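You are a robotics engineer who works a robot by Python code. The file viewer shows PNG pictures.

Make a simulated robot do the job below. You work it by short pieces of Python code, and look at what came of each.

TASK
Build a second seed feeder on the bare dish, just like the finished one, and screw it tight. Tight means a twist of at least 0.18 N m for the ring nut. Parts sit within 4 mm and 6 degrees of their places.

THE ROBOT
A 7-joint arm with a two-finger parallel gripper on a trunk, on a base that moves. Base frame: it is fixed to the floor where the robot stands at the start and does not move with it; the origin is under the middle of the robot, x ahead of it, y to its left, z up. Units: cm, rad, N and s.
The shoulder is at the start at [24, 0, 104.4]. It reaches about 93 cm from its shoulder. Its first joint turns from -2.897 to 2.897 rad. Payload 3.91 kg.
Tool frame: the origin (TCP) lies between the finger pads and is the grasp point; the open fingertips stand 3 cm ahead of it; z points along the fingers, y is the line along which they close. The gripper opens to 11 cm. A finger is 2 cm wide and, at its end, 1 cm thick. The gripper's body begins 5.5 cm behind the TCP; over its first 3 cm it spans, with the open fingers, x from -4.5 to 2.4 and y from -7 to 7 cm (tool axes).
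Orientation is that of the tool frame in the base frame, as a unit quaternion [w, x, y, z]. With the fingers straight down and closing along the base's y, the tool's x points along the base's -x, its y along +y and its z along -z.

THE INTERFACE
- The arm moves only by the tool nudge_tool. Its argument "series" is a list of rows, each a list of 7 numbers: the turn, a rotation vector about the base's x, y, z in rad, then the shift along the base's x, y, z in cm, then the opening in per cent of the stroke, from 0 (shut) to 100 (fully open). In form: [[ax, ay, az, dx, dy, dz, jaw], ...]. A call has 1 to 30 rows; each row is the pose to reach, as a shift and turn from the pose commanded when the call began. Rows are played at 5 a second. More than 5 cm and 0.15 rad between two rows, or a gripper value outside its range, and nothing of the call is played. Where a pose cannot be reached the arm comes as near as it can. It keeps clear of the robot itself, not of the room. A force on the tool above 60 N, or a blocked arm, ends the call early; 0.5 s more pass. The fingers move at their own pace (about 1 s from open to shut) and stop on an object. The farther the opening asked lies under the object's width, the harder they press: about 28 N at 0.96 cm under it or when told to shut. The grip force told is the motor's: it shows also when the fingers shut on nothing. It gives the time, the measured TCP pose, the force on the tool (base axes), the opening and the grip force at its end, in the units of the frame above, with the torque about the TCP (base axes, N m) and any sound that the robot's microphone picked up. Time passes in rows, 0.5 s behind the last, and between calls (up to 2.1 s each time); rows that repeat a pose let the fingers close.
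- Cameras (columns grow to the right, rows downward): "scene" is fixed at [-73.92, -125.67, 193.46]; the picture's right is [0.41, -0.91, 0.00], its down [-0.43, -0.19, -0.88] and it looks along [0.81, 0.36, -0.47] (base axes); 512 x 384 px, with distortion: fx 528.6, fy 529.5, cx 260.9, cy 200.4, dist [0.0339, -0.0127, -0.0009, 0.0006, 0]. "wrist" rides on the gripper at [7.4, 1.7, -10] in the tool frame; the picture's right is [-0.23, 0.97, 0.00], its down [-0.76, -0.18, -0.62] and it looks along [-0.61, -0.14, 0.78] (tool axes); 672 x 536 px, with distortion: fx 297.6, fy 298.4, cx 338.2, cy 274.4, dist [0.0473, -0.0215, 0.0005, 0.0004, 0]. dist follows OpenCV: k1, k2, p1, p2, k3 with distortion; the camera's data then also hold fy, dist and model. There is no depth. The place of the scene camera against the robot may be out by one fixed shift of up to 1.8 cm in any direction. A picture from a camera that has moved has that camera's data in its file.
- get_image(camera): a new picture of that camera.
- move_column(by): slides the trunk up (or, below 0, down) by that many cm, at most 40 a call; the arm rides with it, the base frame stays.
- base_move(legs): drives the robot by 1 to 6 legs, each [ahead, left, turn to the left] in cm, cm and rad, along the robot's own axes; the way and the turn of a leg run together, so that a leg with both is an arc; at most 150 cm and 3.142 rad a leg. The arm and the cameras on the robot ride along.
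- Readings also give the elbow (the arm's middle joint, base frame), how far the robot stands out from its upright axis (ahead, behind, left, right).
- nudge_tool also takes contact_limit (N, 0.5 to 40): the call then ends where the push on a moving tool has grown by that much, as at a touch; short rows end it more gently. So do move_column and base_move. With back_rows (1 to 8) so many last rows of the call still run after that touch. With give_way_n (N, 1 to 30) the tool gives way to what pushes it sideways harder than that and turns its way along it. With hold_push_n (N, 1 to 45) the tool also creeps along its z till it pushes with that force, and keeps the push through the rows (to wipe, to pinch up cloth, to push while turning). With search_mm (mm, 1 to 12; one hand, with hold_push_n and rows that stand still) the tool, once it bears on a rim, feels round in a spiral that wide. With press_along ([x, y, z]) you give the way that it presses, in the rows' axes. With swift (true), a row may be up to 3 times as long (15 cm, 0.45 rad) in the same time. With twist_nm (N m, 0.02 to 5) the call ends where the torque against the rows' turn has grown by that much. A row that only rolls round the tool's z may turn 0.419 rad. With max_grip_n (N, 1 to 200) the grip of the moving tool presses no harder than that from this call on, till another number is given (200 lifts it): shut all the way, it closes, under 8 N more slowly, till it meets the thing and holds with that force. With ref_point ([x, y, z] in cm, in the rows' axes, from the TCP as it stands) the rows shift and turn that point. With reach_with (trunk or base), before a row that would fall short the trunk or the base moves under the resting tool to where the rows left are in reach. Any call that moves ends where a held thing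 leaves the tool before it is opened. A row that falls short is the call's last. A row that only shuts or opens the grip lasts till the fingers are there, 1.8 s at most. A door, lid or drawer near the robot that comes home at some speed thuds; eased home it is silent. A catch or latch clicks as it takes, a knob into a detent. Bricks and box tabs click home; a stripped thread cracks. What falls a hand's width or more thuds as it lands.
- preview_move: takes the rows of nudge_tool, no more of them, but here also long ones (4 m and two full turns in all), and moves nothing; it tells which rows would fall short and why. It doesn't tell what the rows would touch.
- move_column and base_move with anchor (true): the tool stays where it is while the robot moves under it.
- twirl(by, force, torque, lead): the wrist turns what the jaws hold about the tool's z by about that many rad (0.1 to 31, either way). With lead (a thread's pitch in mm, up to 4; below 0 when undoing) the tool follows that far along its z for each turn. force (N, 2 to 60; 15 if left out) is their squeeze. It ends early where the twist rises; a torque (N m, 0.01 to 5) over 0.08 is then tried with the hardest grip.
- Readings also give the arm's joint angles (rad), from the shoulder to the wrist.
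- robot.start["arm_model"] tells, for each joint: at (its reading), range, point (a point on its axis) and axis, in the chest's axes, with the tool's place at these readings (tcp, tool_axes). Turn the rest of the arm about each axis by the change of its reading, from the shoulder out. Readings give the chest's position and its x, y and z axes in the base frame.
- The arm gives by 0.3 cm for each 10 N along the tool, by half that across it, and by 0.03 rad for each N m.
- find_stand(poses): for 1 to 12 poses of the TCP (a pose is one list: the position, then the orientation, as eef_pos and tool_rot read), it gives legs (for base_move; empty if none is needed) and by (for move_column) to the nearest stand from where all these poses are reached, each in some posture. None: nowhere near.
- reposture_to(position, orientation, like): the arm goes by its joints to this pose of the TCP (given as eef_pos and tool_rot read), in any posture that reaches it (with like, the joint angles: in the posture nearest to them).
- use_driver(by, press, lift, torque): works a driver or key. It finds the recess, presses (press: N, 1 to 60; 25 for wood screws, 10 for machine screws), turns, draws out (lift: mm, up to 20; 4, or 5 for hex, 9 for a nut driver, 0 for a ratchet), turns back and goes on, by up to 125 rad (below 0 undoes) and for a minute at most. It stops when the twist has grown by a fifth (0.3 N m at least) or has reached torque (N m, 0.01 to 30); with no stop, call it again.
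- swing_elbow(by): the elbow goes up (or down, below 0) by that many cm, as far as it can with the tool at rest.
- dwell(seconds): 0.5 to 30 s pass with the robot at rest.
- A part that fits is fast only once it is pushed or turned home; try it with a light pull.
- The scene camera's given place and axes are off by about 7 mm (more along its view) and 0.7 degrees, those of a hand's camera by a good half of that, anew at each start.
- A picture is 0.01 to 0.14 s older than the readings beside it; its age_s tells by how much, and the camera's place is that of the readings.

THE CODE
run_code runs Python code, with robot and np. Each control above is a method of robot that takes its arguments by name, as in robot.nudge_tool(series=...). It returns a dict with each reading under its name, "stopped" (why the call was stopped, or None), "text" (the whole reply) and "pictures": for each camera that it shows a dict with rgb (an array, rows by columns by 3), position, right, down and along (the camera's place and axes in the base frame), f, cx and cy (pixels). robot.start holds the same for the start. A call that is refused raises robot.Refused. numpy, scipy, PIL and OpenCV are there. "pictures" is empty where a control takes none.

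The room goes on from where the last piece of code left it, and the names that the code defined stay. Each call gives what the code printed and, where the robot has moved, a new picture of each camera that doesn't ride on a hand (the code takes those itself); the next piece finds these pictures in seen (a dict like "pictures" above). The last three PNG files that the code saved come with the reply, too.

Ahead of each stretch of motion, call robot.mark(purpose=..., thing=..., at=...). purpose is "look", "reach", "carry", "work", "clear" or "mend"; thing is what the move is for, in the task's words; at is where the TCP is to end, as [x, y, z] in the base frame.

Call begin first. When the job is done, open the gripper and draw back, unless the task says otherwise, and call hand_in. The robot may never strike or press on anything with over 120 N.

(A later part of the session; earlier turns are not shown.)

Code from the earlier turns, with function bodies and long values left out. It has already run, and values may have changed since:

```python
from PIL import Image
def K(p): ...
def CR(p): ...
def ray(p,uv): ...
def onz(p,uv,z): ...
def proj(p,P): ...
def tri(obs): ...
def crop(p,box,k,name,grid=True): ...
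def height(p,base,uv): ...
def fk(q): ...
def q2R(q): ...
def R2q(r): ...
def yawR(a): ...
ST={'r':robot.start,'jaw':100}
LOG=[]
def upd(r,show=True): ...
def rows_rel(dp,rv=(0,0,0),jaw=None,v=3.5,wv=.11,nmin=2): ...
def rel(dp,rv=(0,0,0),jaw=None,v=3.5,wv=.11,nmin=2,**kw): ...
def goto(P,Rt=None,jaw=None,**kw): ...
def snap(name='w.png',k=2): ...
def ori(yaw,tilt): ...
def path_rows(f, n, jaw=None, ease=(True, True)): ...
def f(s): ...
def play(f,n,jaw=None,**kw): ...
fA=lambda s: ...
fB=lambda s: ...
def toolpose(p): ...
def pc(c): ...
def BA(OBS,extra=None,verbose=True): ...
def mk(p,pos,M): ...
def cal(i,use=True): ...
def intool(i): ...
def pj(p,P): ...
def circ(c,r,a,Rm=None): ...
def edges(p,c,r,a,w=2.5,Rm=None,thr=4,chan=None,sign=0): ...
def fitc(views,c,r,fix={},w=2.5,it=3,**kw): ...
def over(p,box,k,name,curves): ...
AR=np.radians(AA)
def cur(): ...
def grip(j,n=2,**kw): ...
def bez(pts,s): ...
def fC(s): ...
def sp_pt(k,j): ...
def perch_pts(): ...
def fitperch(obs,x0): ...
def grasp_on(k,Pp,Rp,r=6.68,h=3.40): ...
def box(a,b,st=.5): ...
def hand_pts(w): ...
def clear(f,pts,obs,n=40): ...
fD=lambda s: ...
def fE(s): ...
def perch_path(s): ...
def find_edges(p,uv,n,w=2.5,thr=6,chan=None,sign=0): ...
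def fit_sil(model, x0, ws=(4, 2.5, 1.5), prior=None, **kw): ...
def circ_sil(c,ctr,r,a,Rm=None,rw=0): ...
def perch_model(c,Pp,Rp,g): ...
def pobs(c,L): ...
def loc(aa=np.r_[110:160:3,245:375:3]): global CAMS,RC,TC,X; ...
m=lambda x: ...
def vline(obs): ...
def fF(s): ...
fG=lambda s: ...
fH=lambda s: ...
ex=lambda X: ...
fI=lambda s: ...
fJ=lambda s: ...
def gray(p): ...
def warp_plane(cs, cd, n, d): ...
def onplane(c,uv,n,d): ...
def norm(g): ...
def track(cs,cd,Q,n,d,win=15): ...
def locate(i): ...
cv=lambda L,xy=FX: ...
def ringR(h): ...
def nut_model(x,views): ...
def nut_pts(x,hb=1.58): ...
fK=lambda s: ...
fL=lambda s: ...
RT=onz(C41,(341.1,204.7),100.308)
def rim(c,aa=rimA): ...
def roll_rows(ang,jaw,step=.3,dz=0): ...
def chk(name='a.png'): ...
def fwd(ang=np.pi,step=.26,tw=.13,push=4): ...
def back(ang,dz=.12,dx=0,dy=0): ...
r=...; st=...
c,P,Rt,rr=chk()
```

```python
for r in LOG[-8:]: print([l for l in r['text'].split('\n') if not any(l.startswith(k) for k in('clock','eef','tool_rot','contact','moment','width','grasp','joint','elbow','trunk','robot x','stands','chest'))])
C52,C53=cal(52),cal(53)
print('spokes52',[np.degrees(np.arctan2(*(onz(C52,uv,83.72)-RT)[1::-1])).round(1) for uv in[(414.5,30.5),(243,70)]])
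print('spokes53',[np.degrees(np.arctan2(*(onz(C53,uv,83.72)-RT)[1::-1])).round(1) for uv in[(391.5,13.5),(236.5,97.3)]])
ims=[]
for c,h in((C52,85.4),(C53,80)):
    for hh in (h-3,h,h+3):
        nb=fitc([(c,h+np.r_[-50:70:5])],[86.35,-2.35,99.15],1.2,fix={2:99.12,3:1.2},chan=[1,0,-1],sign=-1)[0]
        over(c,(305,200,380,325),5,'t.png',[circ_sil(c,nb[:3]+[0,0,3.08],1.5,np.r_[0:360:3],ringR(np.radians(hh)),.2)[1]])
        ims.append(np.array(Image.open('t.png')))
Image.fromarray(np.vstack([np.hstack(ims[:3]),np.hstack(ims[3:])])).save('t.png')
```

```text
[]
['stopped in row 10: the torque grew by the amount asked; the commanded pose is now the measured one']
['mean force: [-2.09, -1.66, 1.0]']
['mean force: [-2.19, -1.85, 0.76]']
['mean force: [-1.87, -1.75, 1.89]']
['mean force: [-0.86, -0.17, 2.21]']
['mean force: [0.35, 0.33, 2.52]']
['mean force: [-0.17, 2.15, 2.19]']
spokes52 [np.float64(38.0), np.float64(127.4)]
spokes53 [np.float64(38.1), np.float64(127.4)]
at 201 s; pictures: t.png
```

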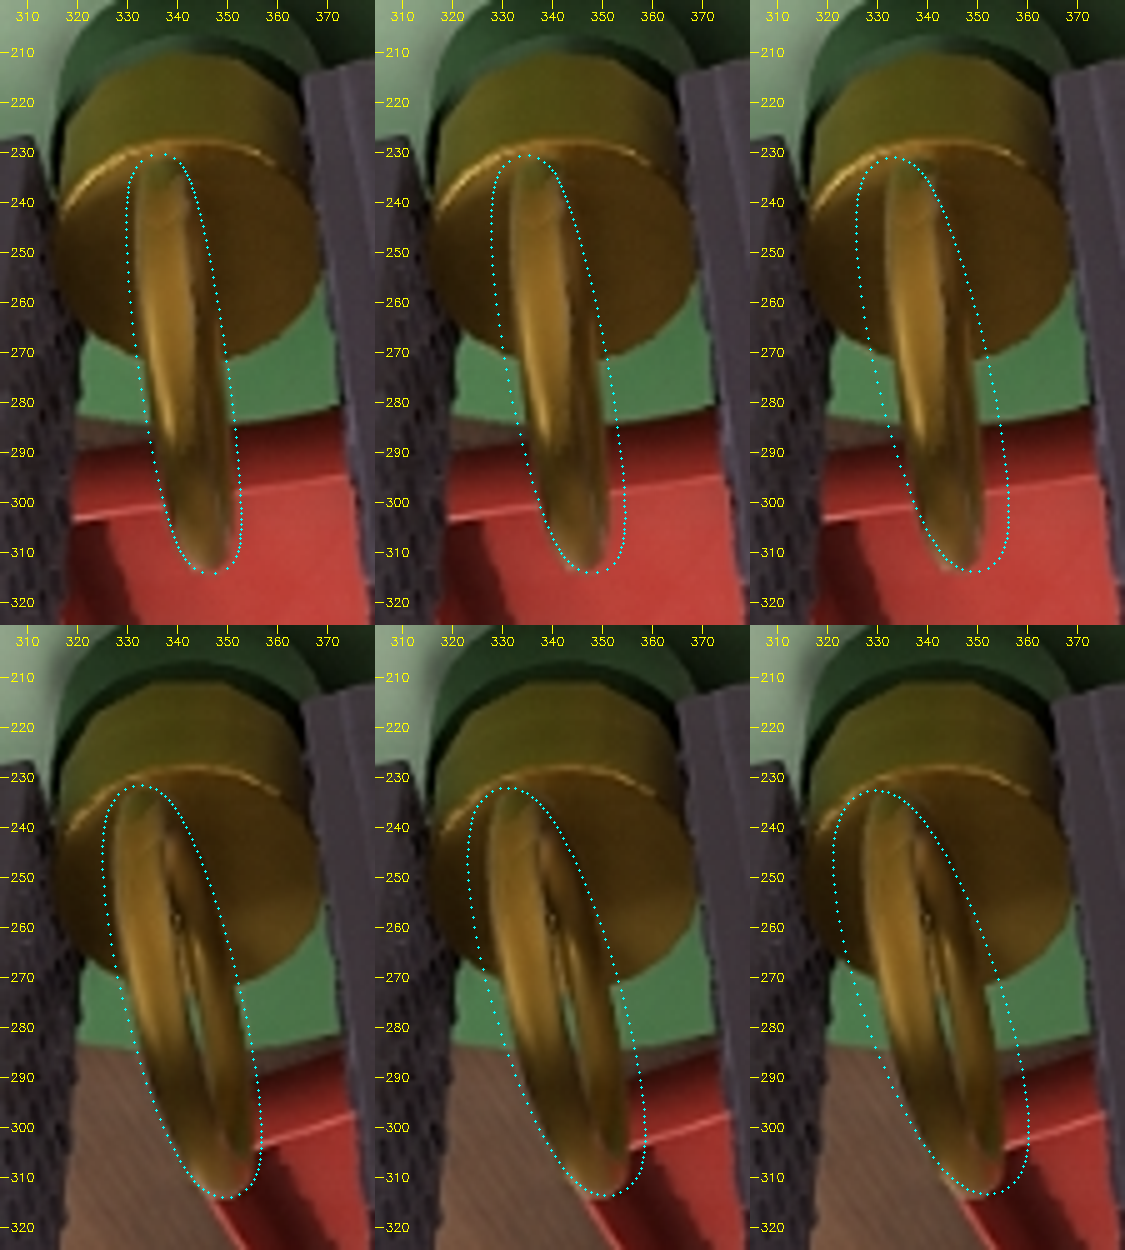

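```python
robot.mark(purpose='work',thing='ring nut',at=[86.3,-2.33,104.1])
rows=[[0,0,0,0,0,0,30],[0,0,.006,0,.01,.6,30],[0,0,.012,0,.02,1.45,30],[0,0,.015,0,.02,1.8,30],[0,0,.015,0,.02,1.8,30],[0,0,.015,0,.02,1.8,0]]
r=upd(robot.nudge_tool(series=rows))
c,P,Rt,rr=chk();crop(c,(280,170,410,330),7,'b.png')
if not r['stopped'] and r['width']<.6:
    for k in range(2):
        rows=[[0,0,-.02*f,0,0,0,0] for f in(.25,.5,.75,1,1)]
        r=upd(robot.nudge_tool(series=rows,twist_nm=max(.12,.38-r['moment'][2])))
        if r['stopped'] or r['moment'][2]>=.25: break
    c,P,Rt,rr=chk();crop(c,(280,170,410,330),7,'c.png')
```

```text
t 203.8 pos [86.41, -2.33, 104.1] rot [0.0, 0.8, 0.6, 0.0] F [-0.3, 2.7, 2.4] M [-0.02, -0.03, 0.03] w 0.38 g 28.2 stop None 
  q [-0.328, 1.819, -1.625, 1.269, -1.318, 1.593, 0.22] elbow [80.48, -37.52, 123.05] chest [37.57, -48.91, 114.28] {}
pic 54 [ 90.16   4.2  114.2 ]
heading 73.7 TCP [ 86.391  -2.347 104.142] rim [86.415 -2.359 96.465] TCP above rim 7.677
t 205.3 pos [86.42, -2.33, 104.1] rot [0.001, 0.804, 0.594, 0.0] F [-0.4, 0.3, 0.5] M [0.14, -0.06, 0.15] w 0.38 g 28.0 stop None 
  q [-0.328, 1.819, -1.627, 1.267, -1.318, 1.593, 0.234] elbow [80.48, -37.52, 123.05] chest [37.58, -48.91, 114.28] {}
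t 206.4 pos [86.42, -2.33, 104.1] rot [-0.001, 0.811, 0.585, 0.0] F [0.5, 3.2, 1.5] M [0.03, 0.02, 0.25] w 0.38 g 28.1 stop None 
  q [-0.328, 1.82, -1.627, 1.269, -1.316, 1.592, 0.257] elbow [80.48, -37.52, 123.05] chest [37.57, -48.9, 114.28] {}
pic 55 [ 90.41   4.12 114.09]
heading 71.6 TCP [ 86.393  -2.328 104.097] rim [86.408 -2.341 96.417] TCP above rim 7.68
at 206 s; pictures: scene, b.png, a.png, c.png
```

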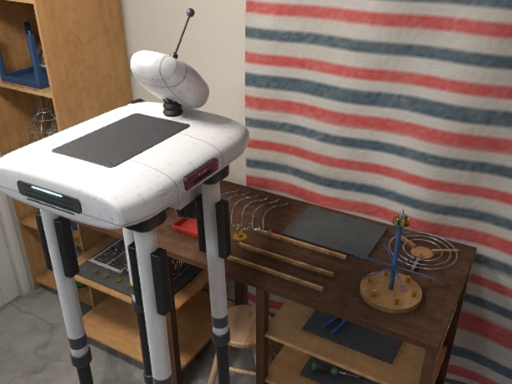

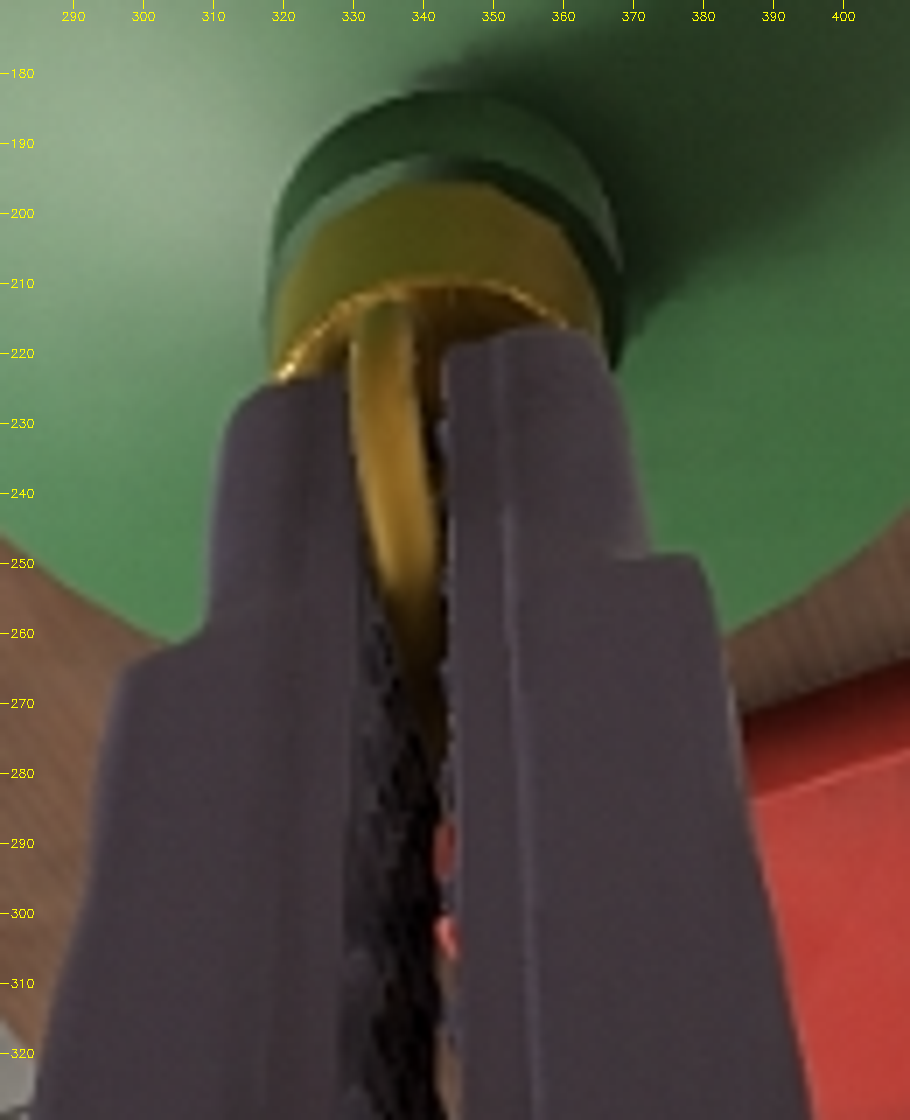

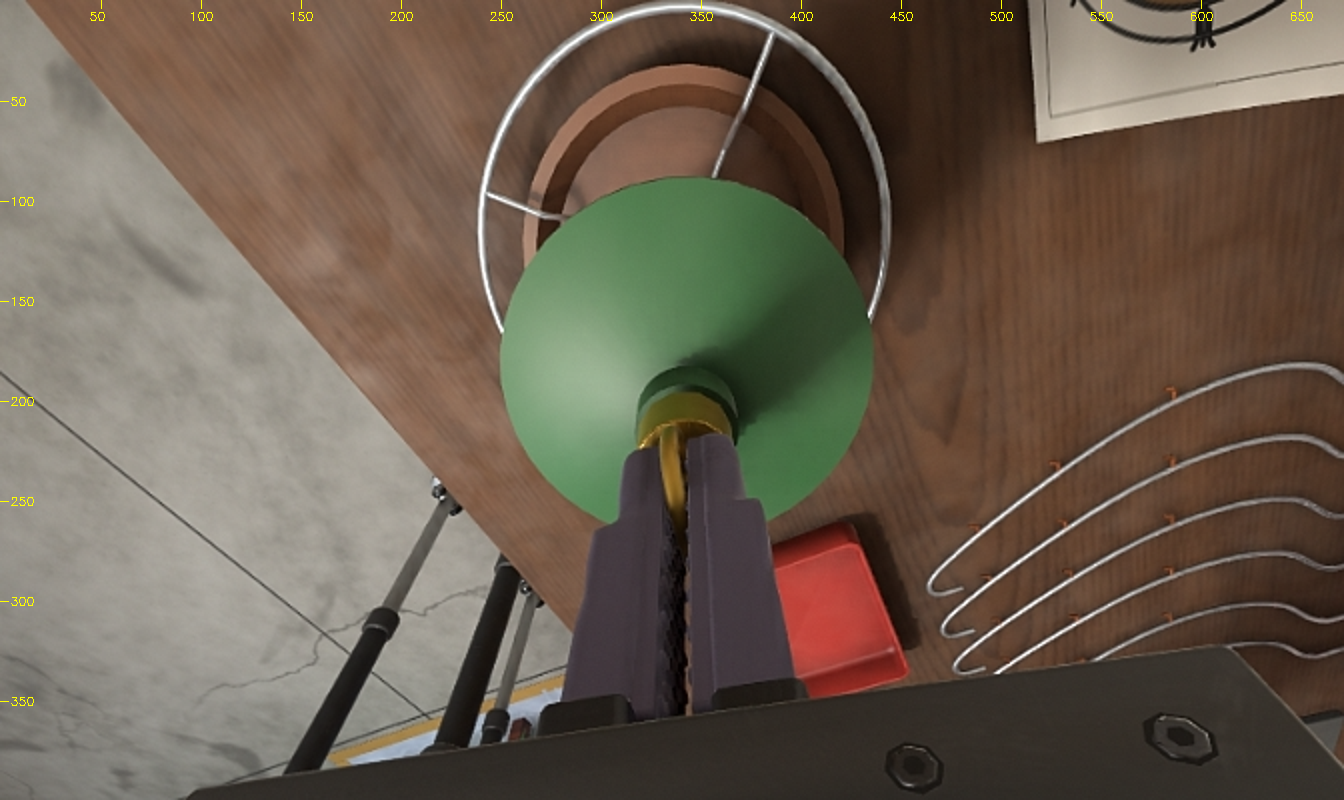

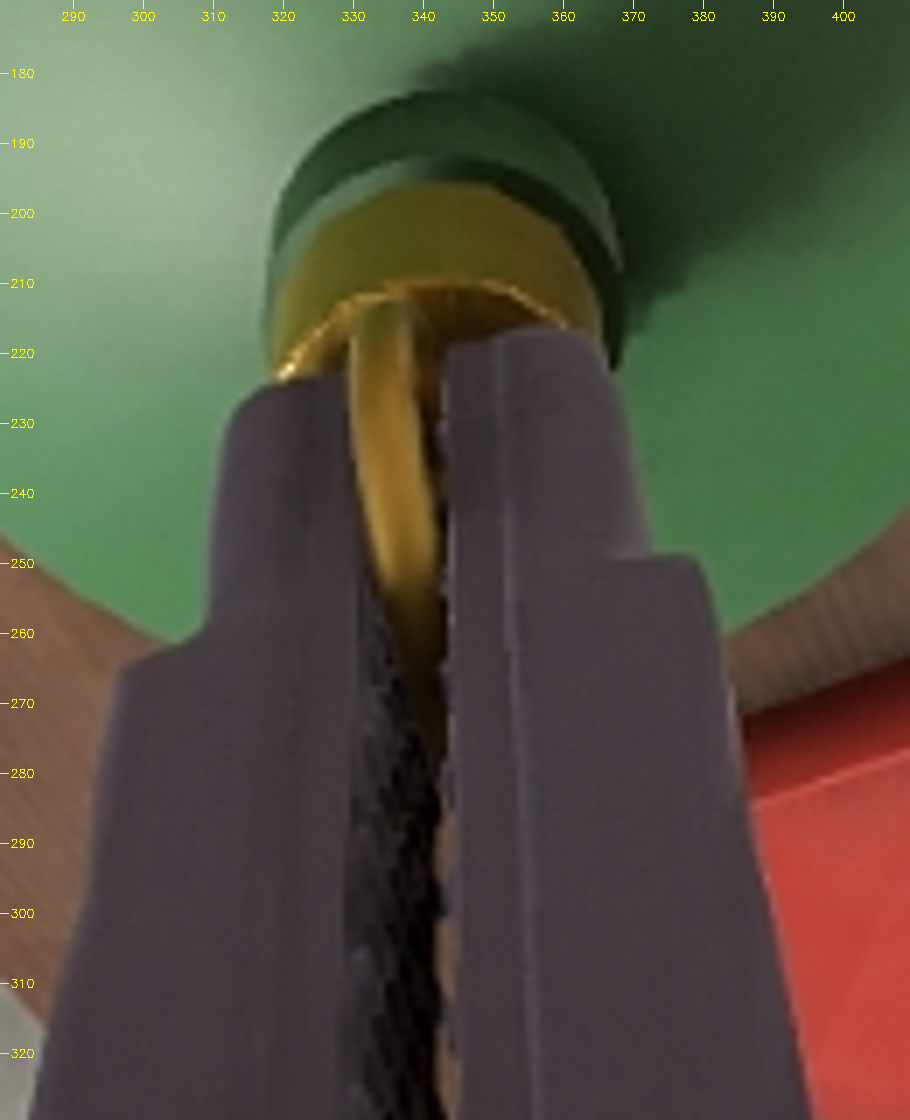

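```python
rows=[[0,0,-.018*f,0,0,0,0] for f in(.33,.67,1,1)]
r=upd(robot.nudge_tool(series=rows,twist_nm=.14));print(r['text'])
```

```text
t 207.3 pos [86.44, -2.34, 104.1] rot [0.0, 0.815, 0.58, -0.001] F [1.1, 2.4, -0.1] M [-0.02, 0.01, 0.19] w 0.38 g 27.9 stop None 
  q [-0.328, 1.82, -1.628, 1.267, -1.314, 1.592, 0.271] elbow [80.48, -37.52, 123.05] chest [37.58, -48.91, 114.27] {}
clock: 207.3
eef_pos: [86.44, -2.34, 104.1]
tool_rot: [0.0, 0.815, 0.58, -0.001]
contact_force: [1.1, 2.4, -0.1]
moment: [-0.02, 0.01, 0.19]
width: 0.38
grasp_force: 27.9
joint angles: [-0.328, 1.82, -1.628, 1.267, -1.314, 1.592, 0.271]
elbow: [80.48, -37.52, 123.05]
joints allow a turn about the tool's z of: [2.793, -3.316]
trunk travel left (down, up): [-65.8, 2.4]
robot x, y, heading: [23.83, -47.69, -0.087]
stands out: [64.8, 34.0, 60.0, 34.0]
chest position: [37.58, -48.91, 114.27]
chest axes: [[0.9963, -0.0863, 0.0], [0.0863, 0.9963, -0.0001], [0.0, 0.0001, 1.0]]
at 207 s; pictures: scene
```

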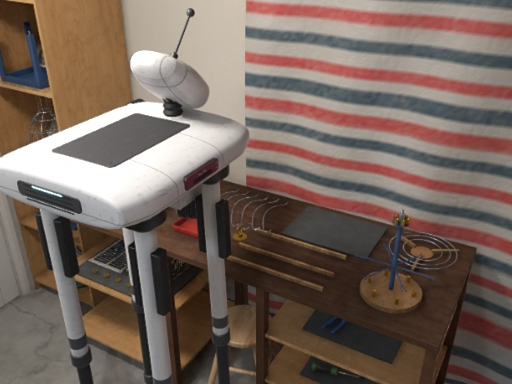

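```python
c,P,Rt,rr=chk();crop(c,(280,170,410,330),7,'b.png')
rows=[[0,0,-.02*(k+1),0,0,0,0] for k in range(14)]
r=upd(robot.nudge_tool(series=rows,twist_nm=.12));print(r['text'])
c,P,Rt,rr=chk('d.png');crop(c,(280,170,410,330),7,'c.png')
```

```text
pic 56 [ 90.37   4.04 114.14]
heading 70.8 TCP [ 86.375  -2.355 104.107] rim [86.382 -2.374 96.425] TCP above rim 7.682
t 209.6 pos [86.46, -2.34, 104.1] rot [0.0, 0.836, 0.549, -0.001] F [-1.0, -0.2, 0.6] M [-0.01, -0.04, 0.01] w 0.38 g 28.3 stop stopped in row 5: the torque grew by the amount asked; the commanded pose is now the measured one 
  q [-0.328, 1.824, -1.634, 1.267, -1.311, 1.588, 0.342] elbow [80.79, -37.96, 123.58] chest [37.58, -48.91, 114.28] {}
clock: 209.6
eef_pos: [86.46, -2.34, 104.1]
tool_rot: [0.0, 0.836, 0.549, -0.001]
contact_force: [-1.0, -0.2, 0.6]
moment: [-0.01, -0.04, 0.01]
width: 0.38
grasp_force: 28.3
joint angles: [-0.328, 1.824, -1.634, 1.267, -1.311, 1.588, 0.342]
elbow: [80.79, -37.96, 123.58]
joints allow a turn about the tool's z of: [2.793, -3.316]
trunk travel left (down, up): [-65.8, 2.4]
robot x, y, heading: [23.83, -47.69, -0.086]
stands out: [64.9, 34.0, 59.7, 34.0]
chest position: [37.58, -48.91, 114.28]
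chest axes: [[0.9963, -0.0862, 0.0], [0.0862, 0.9963, 0.0], [0.0, 0.0, 1.0]]
stopped in row 5: the torque grew by the amount asked; the commanded pose is now the measured one
pic 57 [ 90.92   3.63 114.21]
heading 66.6 TCP [ 86.438  -2.391 104.126] rim [86.454 -2.402 96.448] TCP above rim 7.678
at 210 s; pictures: scene, b.png, d.png, c.png
```

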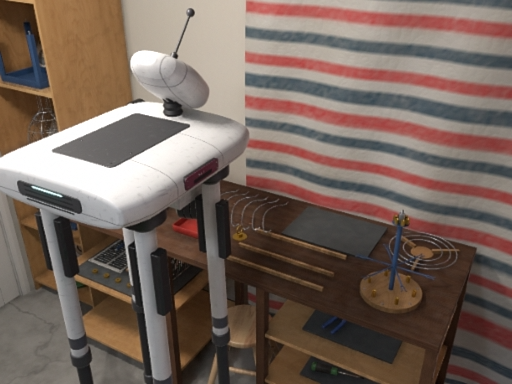

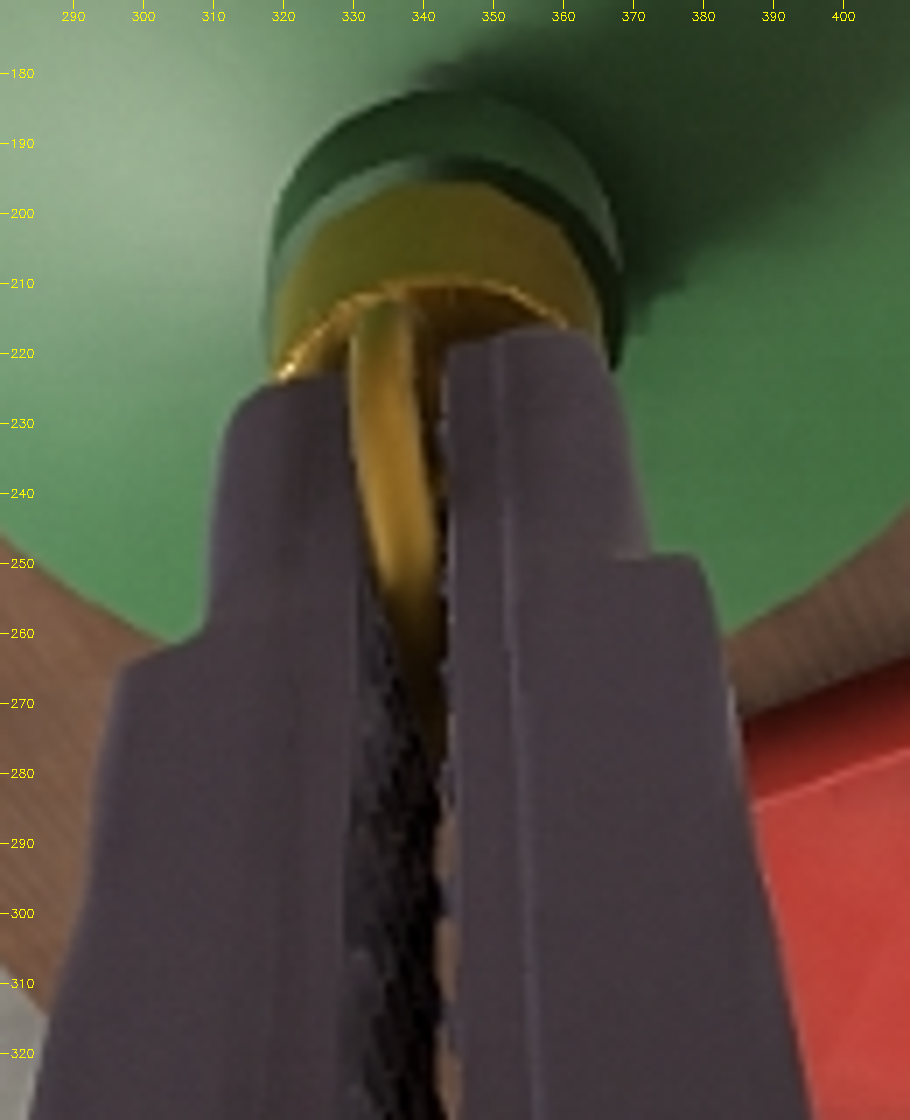

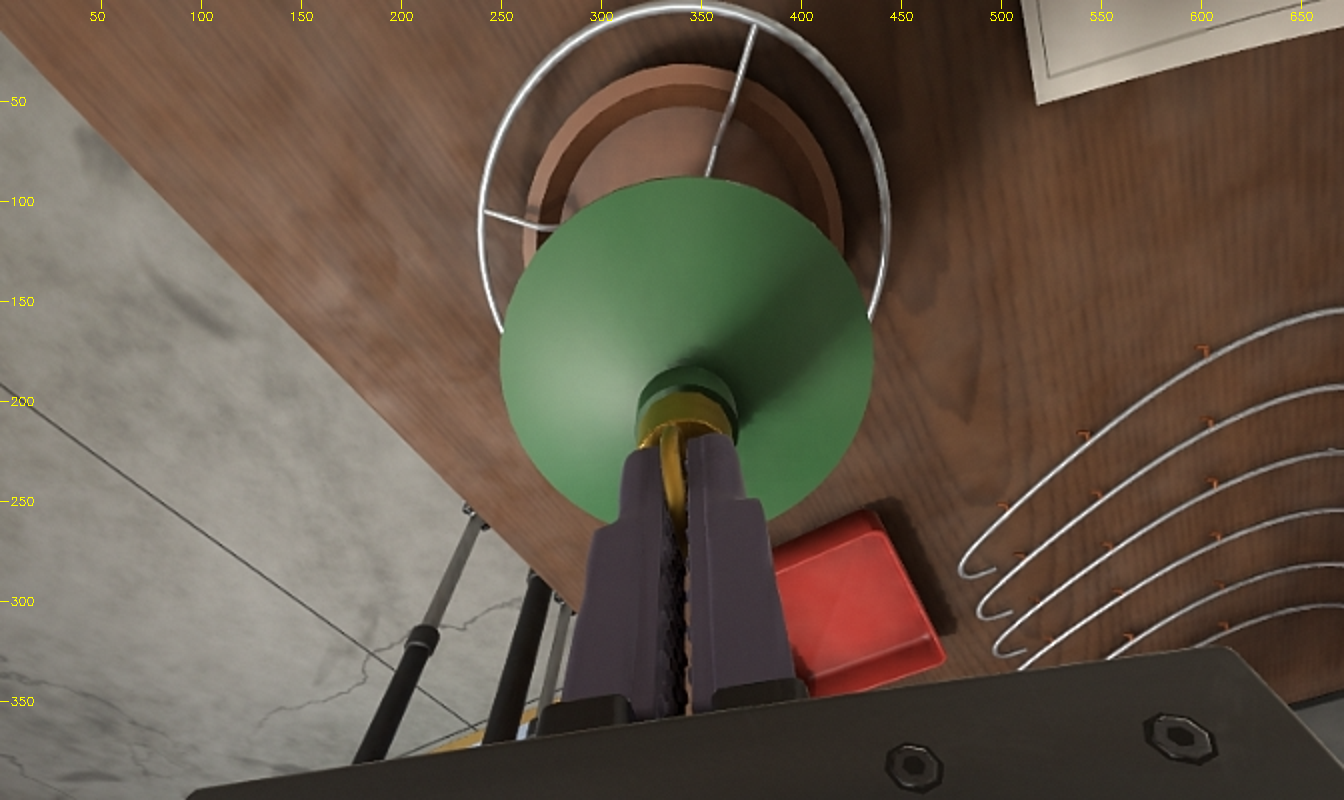

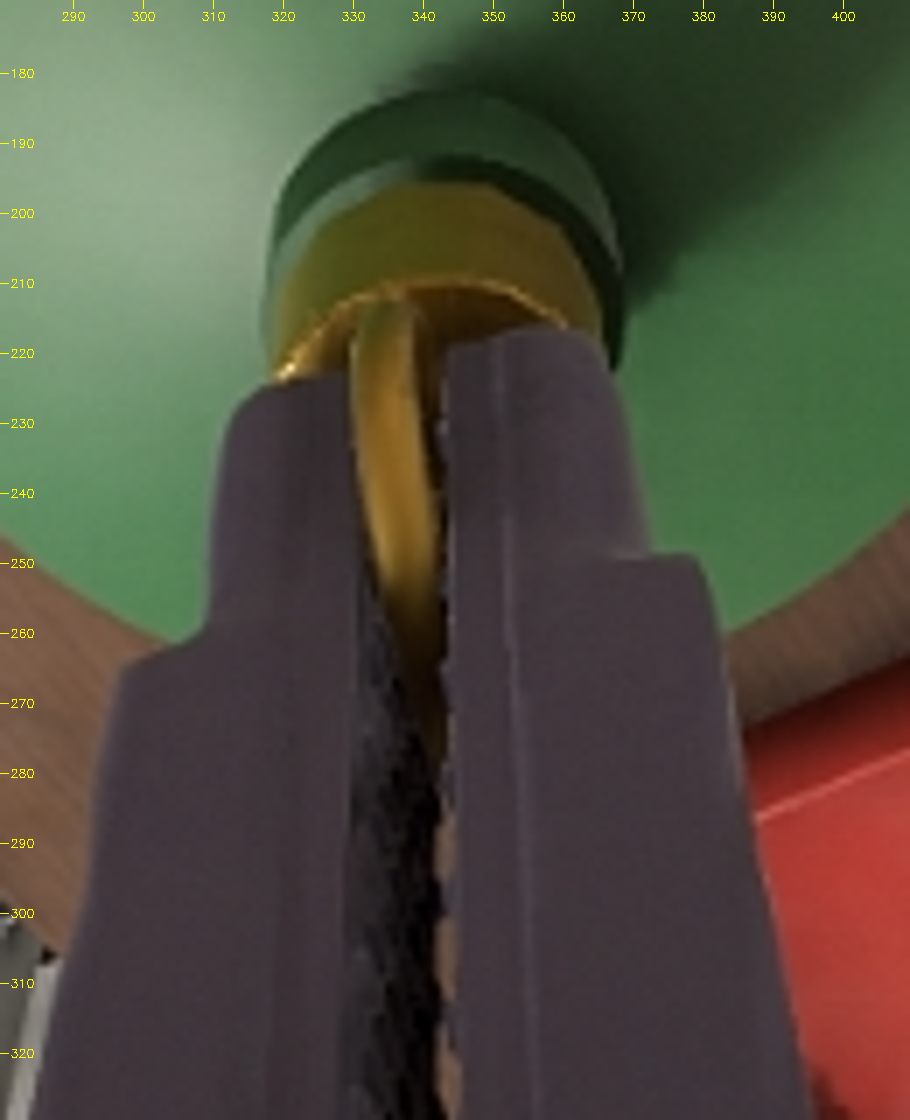

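```python
robot.mark(purpose='clear',thing='ring nut',at=[74.5,-2.4,118])
rows=[[0,0,0,0,0,0,35]]+[[0,0,0,-12*max(0,(k-.3)/.7)**1.5,0,14*k,35+45*k] for k in(.05,.16,.32,.48,.63,.77,.89,.97,1)]
ST['jaw']=80;r=upd(robot.nudge_tool(series=rows))
W=snap();c=cal(-1)
ax=np.array([86.38,-2.35])
cv=[circ([*ax,z],r_,AR) for r_,z in[(7.58,82.6),(9.14,83.7),(2.79,81.25),(5.55,96.42),(1.4,99.12),(1.2,100.7)]]
uv=pj(c,[[*ax,90]])[0].round().astype(int);print(uv)
over(c,(max(0,uv[0]-130),max(0,uv[1]-110),min(672,uv[0]+130),uv[1]+110),5,'a.png',cv)
```

```text
t 212.9 pos [74.52, -2.13, 118.08] rot [0.0, 0.836, 0.548, 0.0] F [0.8, 0.4, -0.9] M [-0.01, -0.01, 0.01] w 8.68 g 0.1 stop None 
  q [-0.37, 2.042, -1.466, 1.391, -1.121, 1.744, 0.579] elbow [77.03, -37.48, 131.21] chest [37.58, -48.91, 114.28] {}
pic 58 [ 78.88   3.73 128.23]
[440  38]
at 213 s; pictures: scene, w.png, a.png
```

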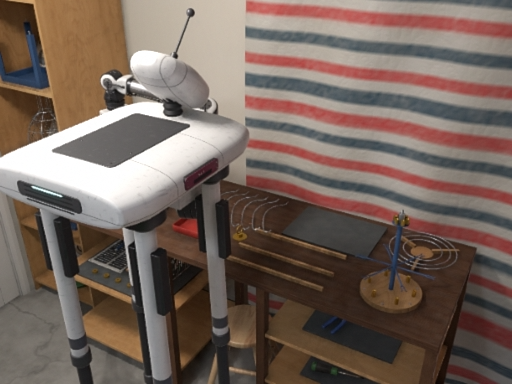

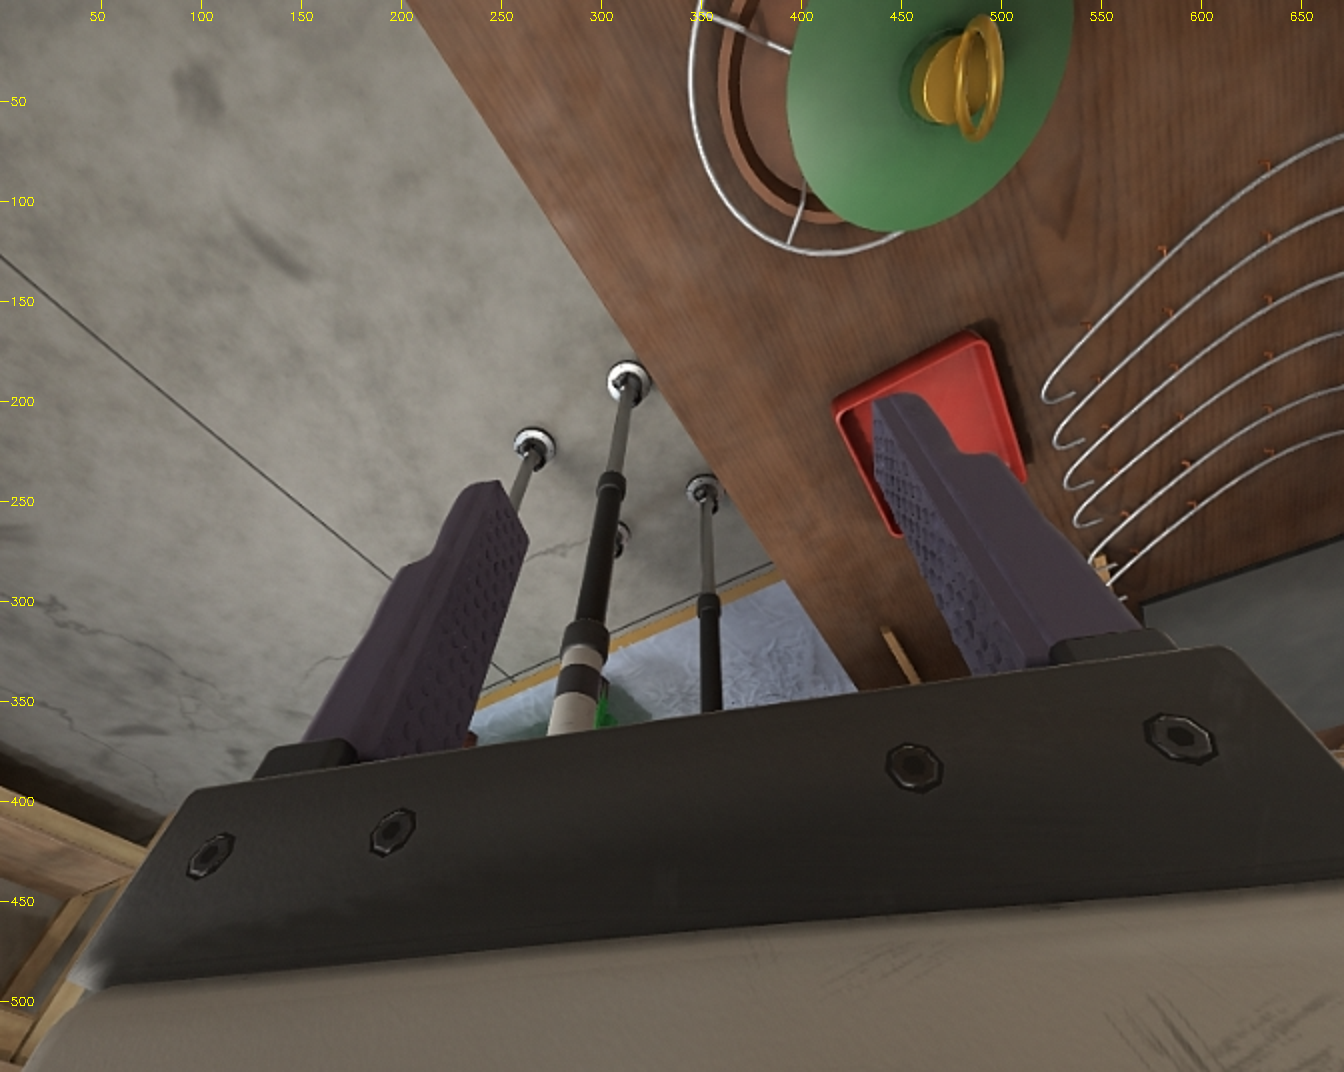

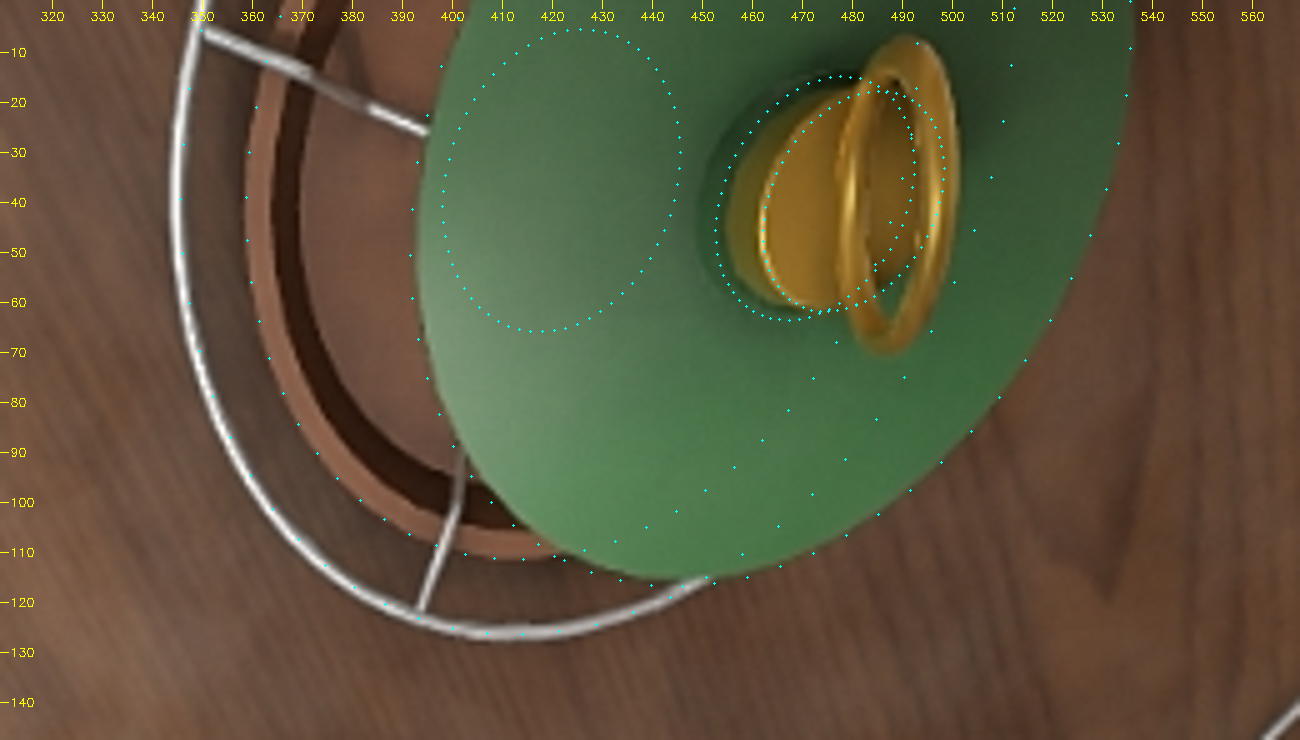

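Request:
hand_in()

```text
Handed in.
```

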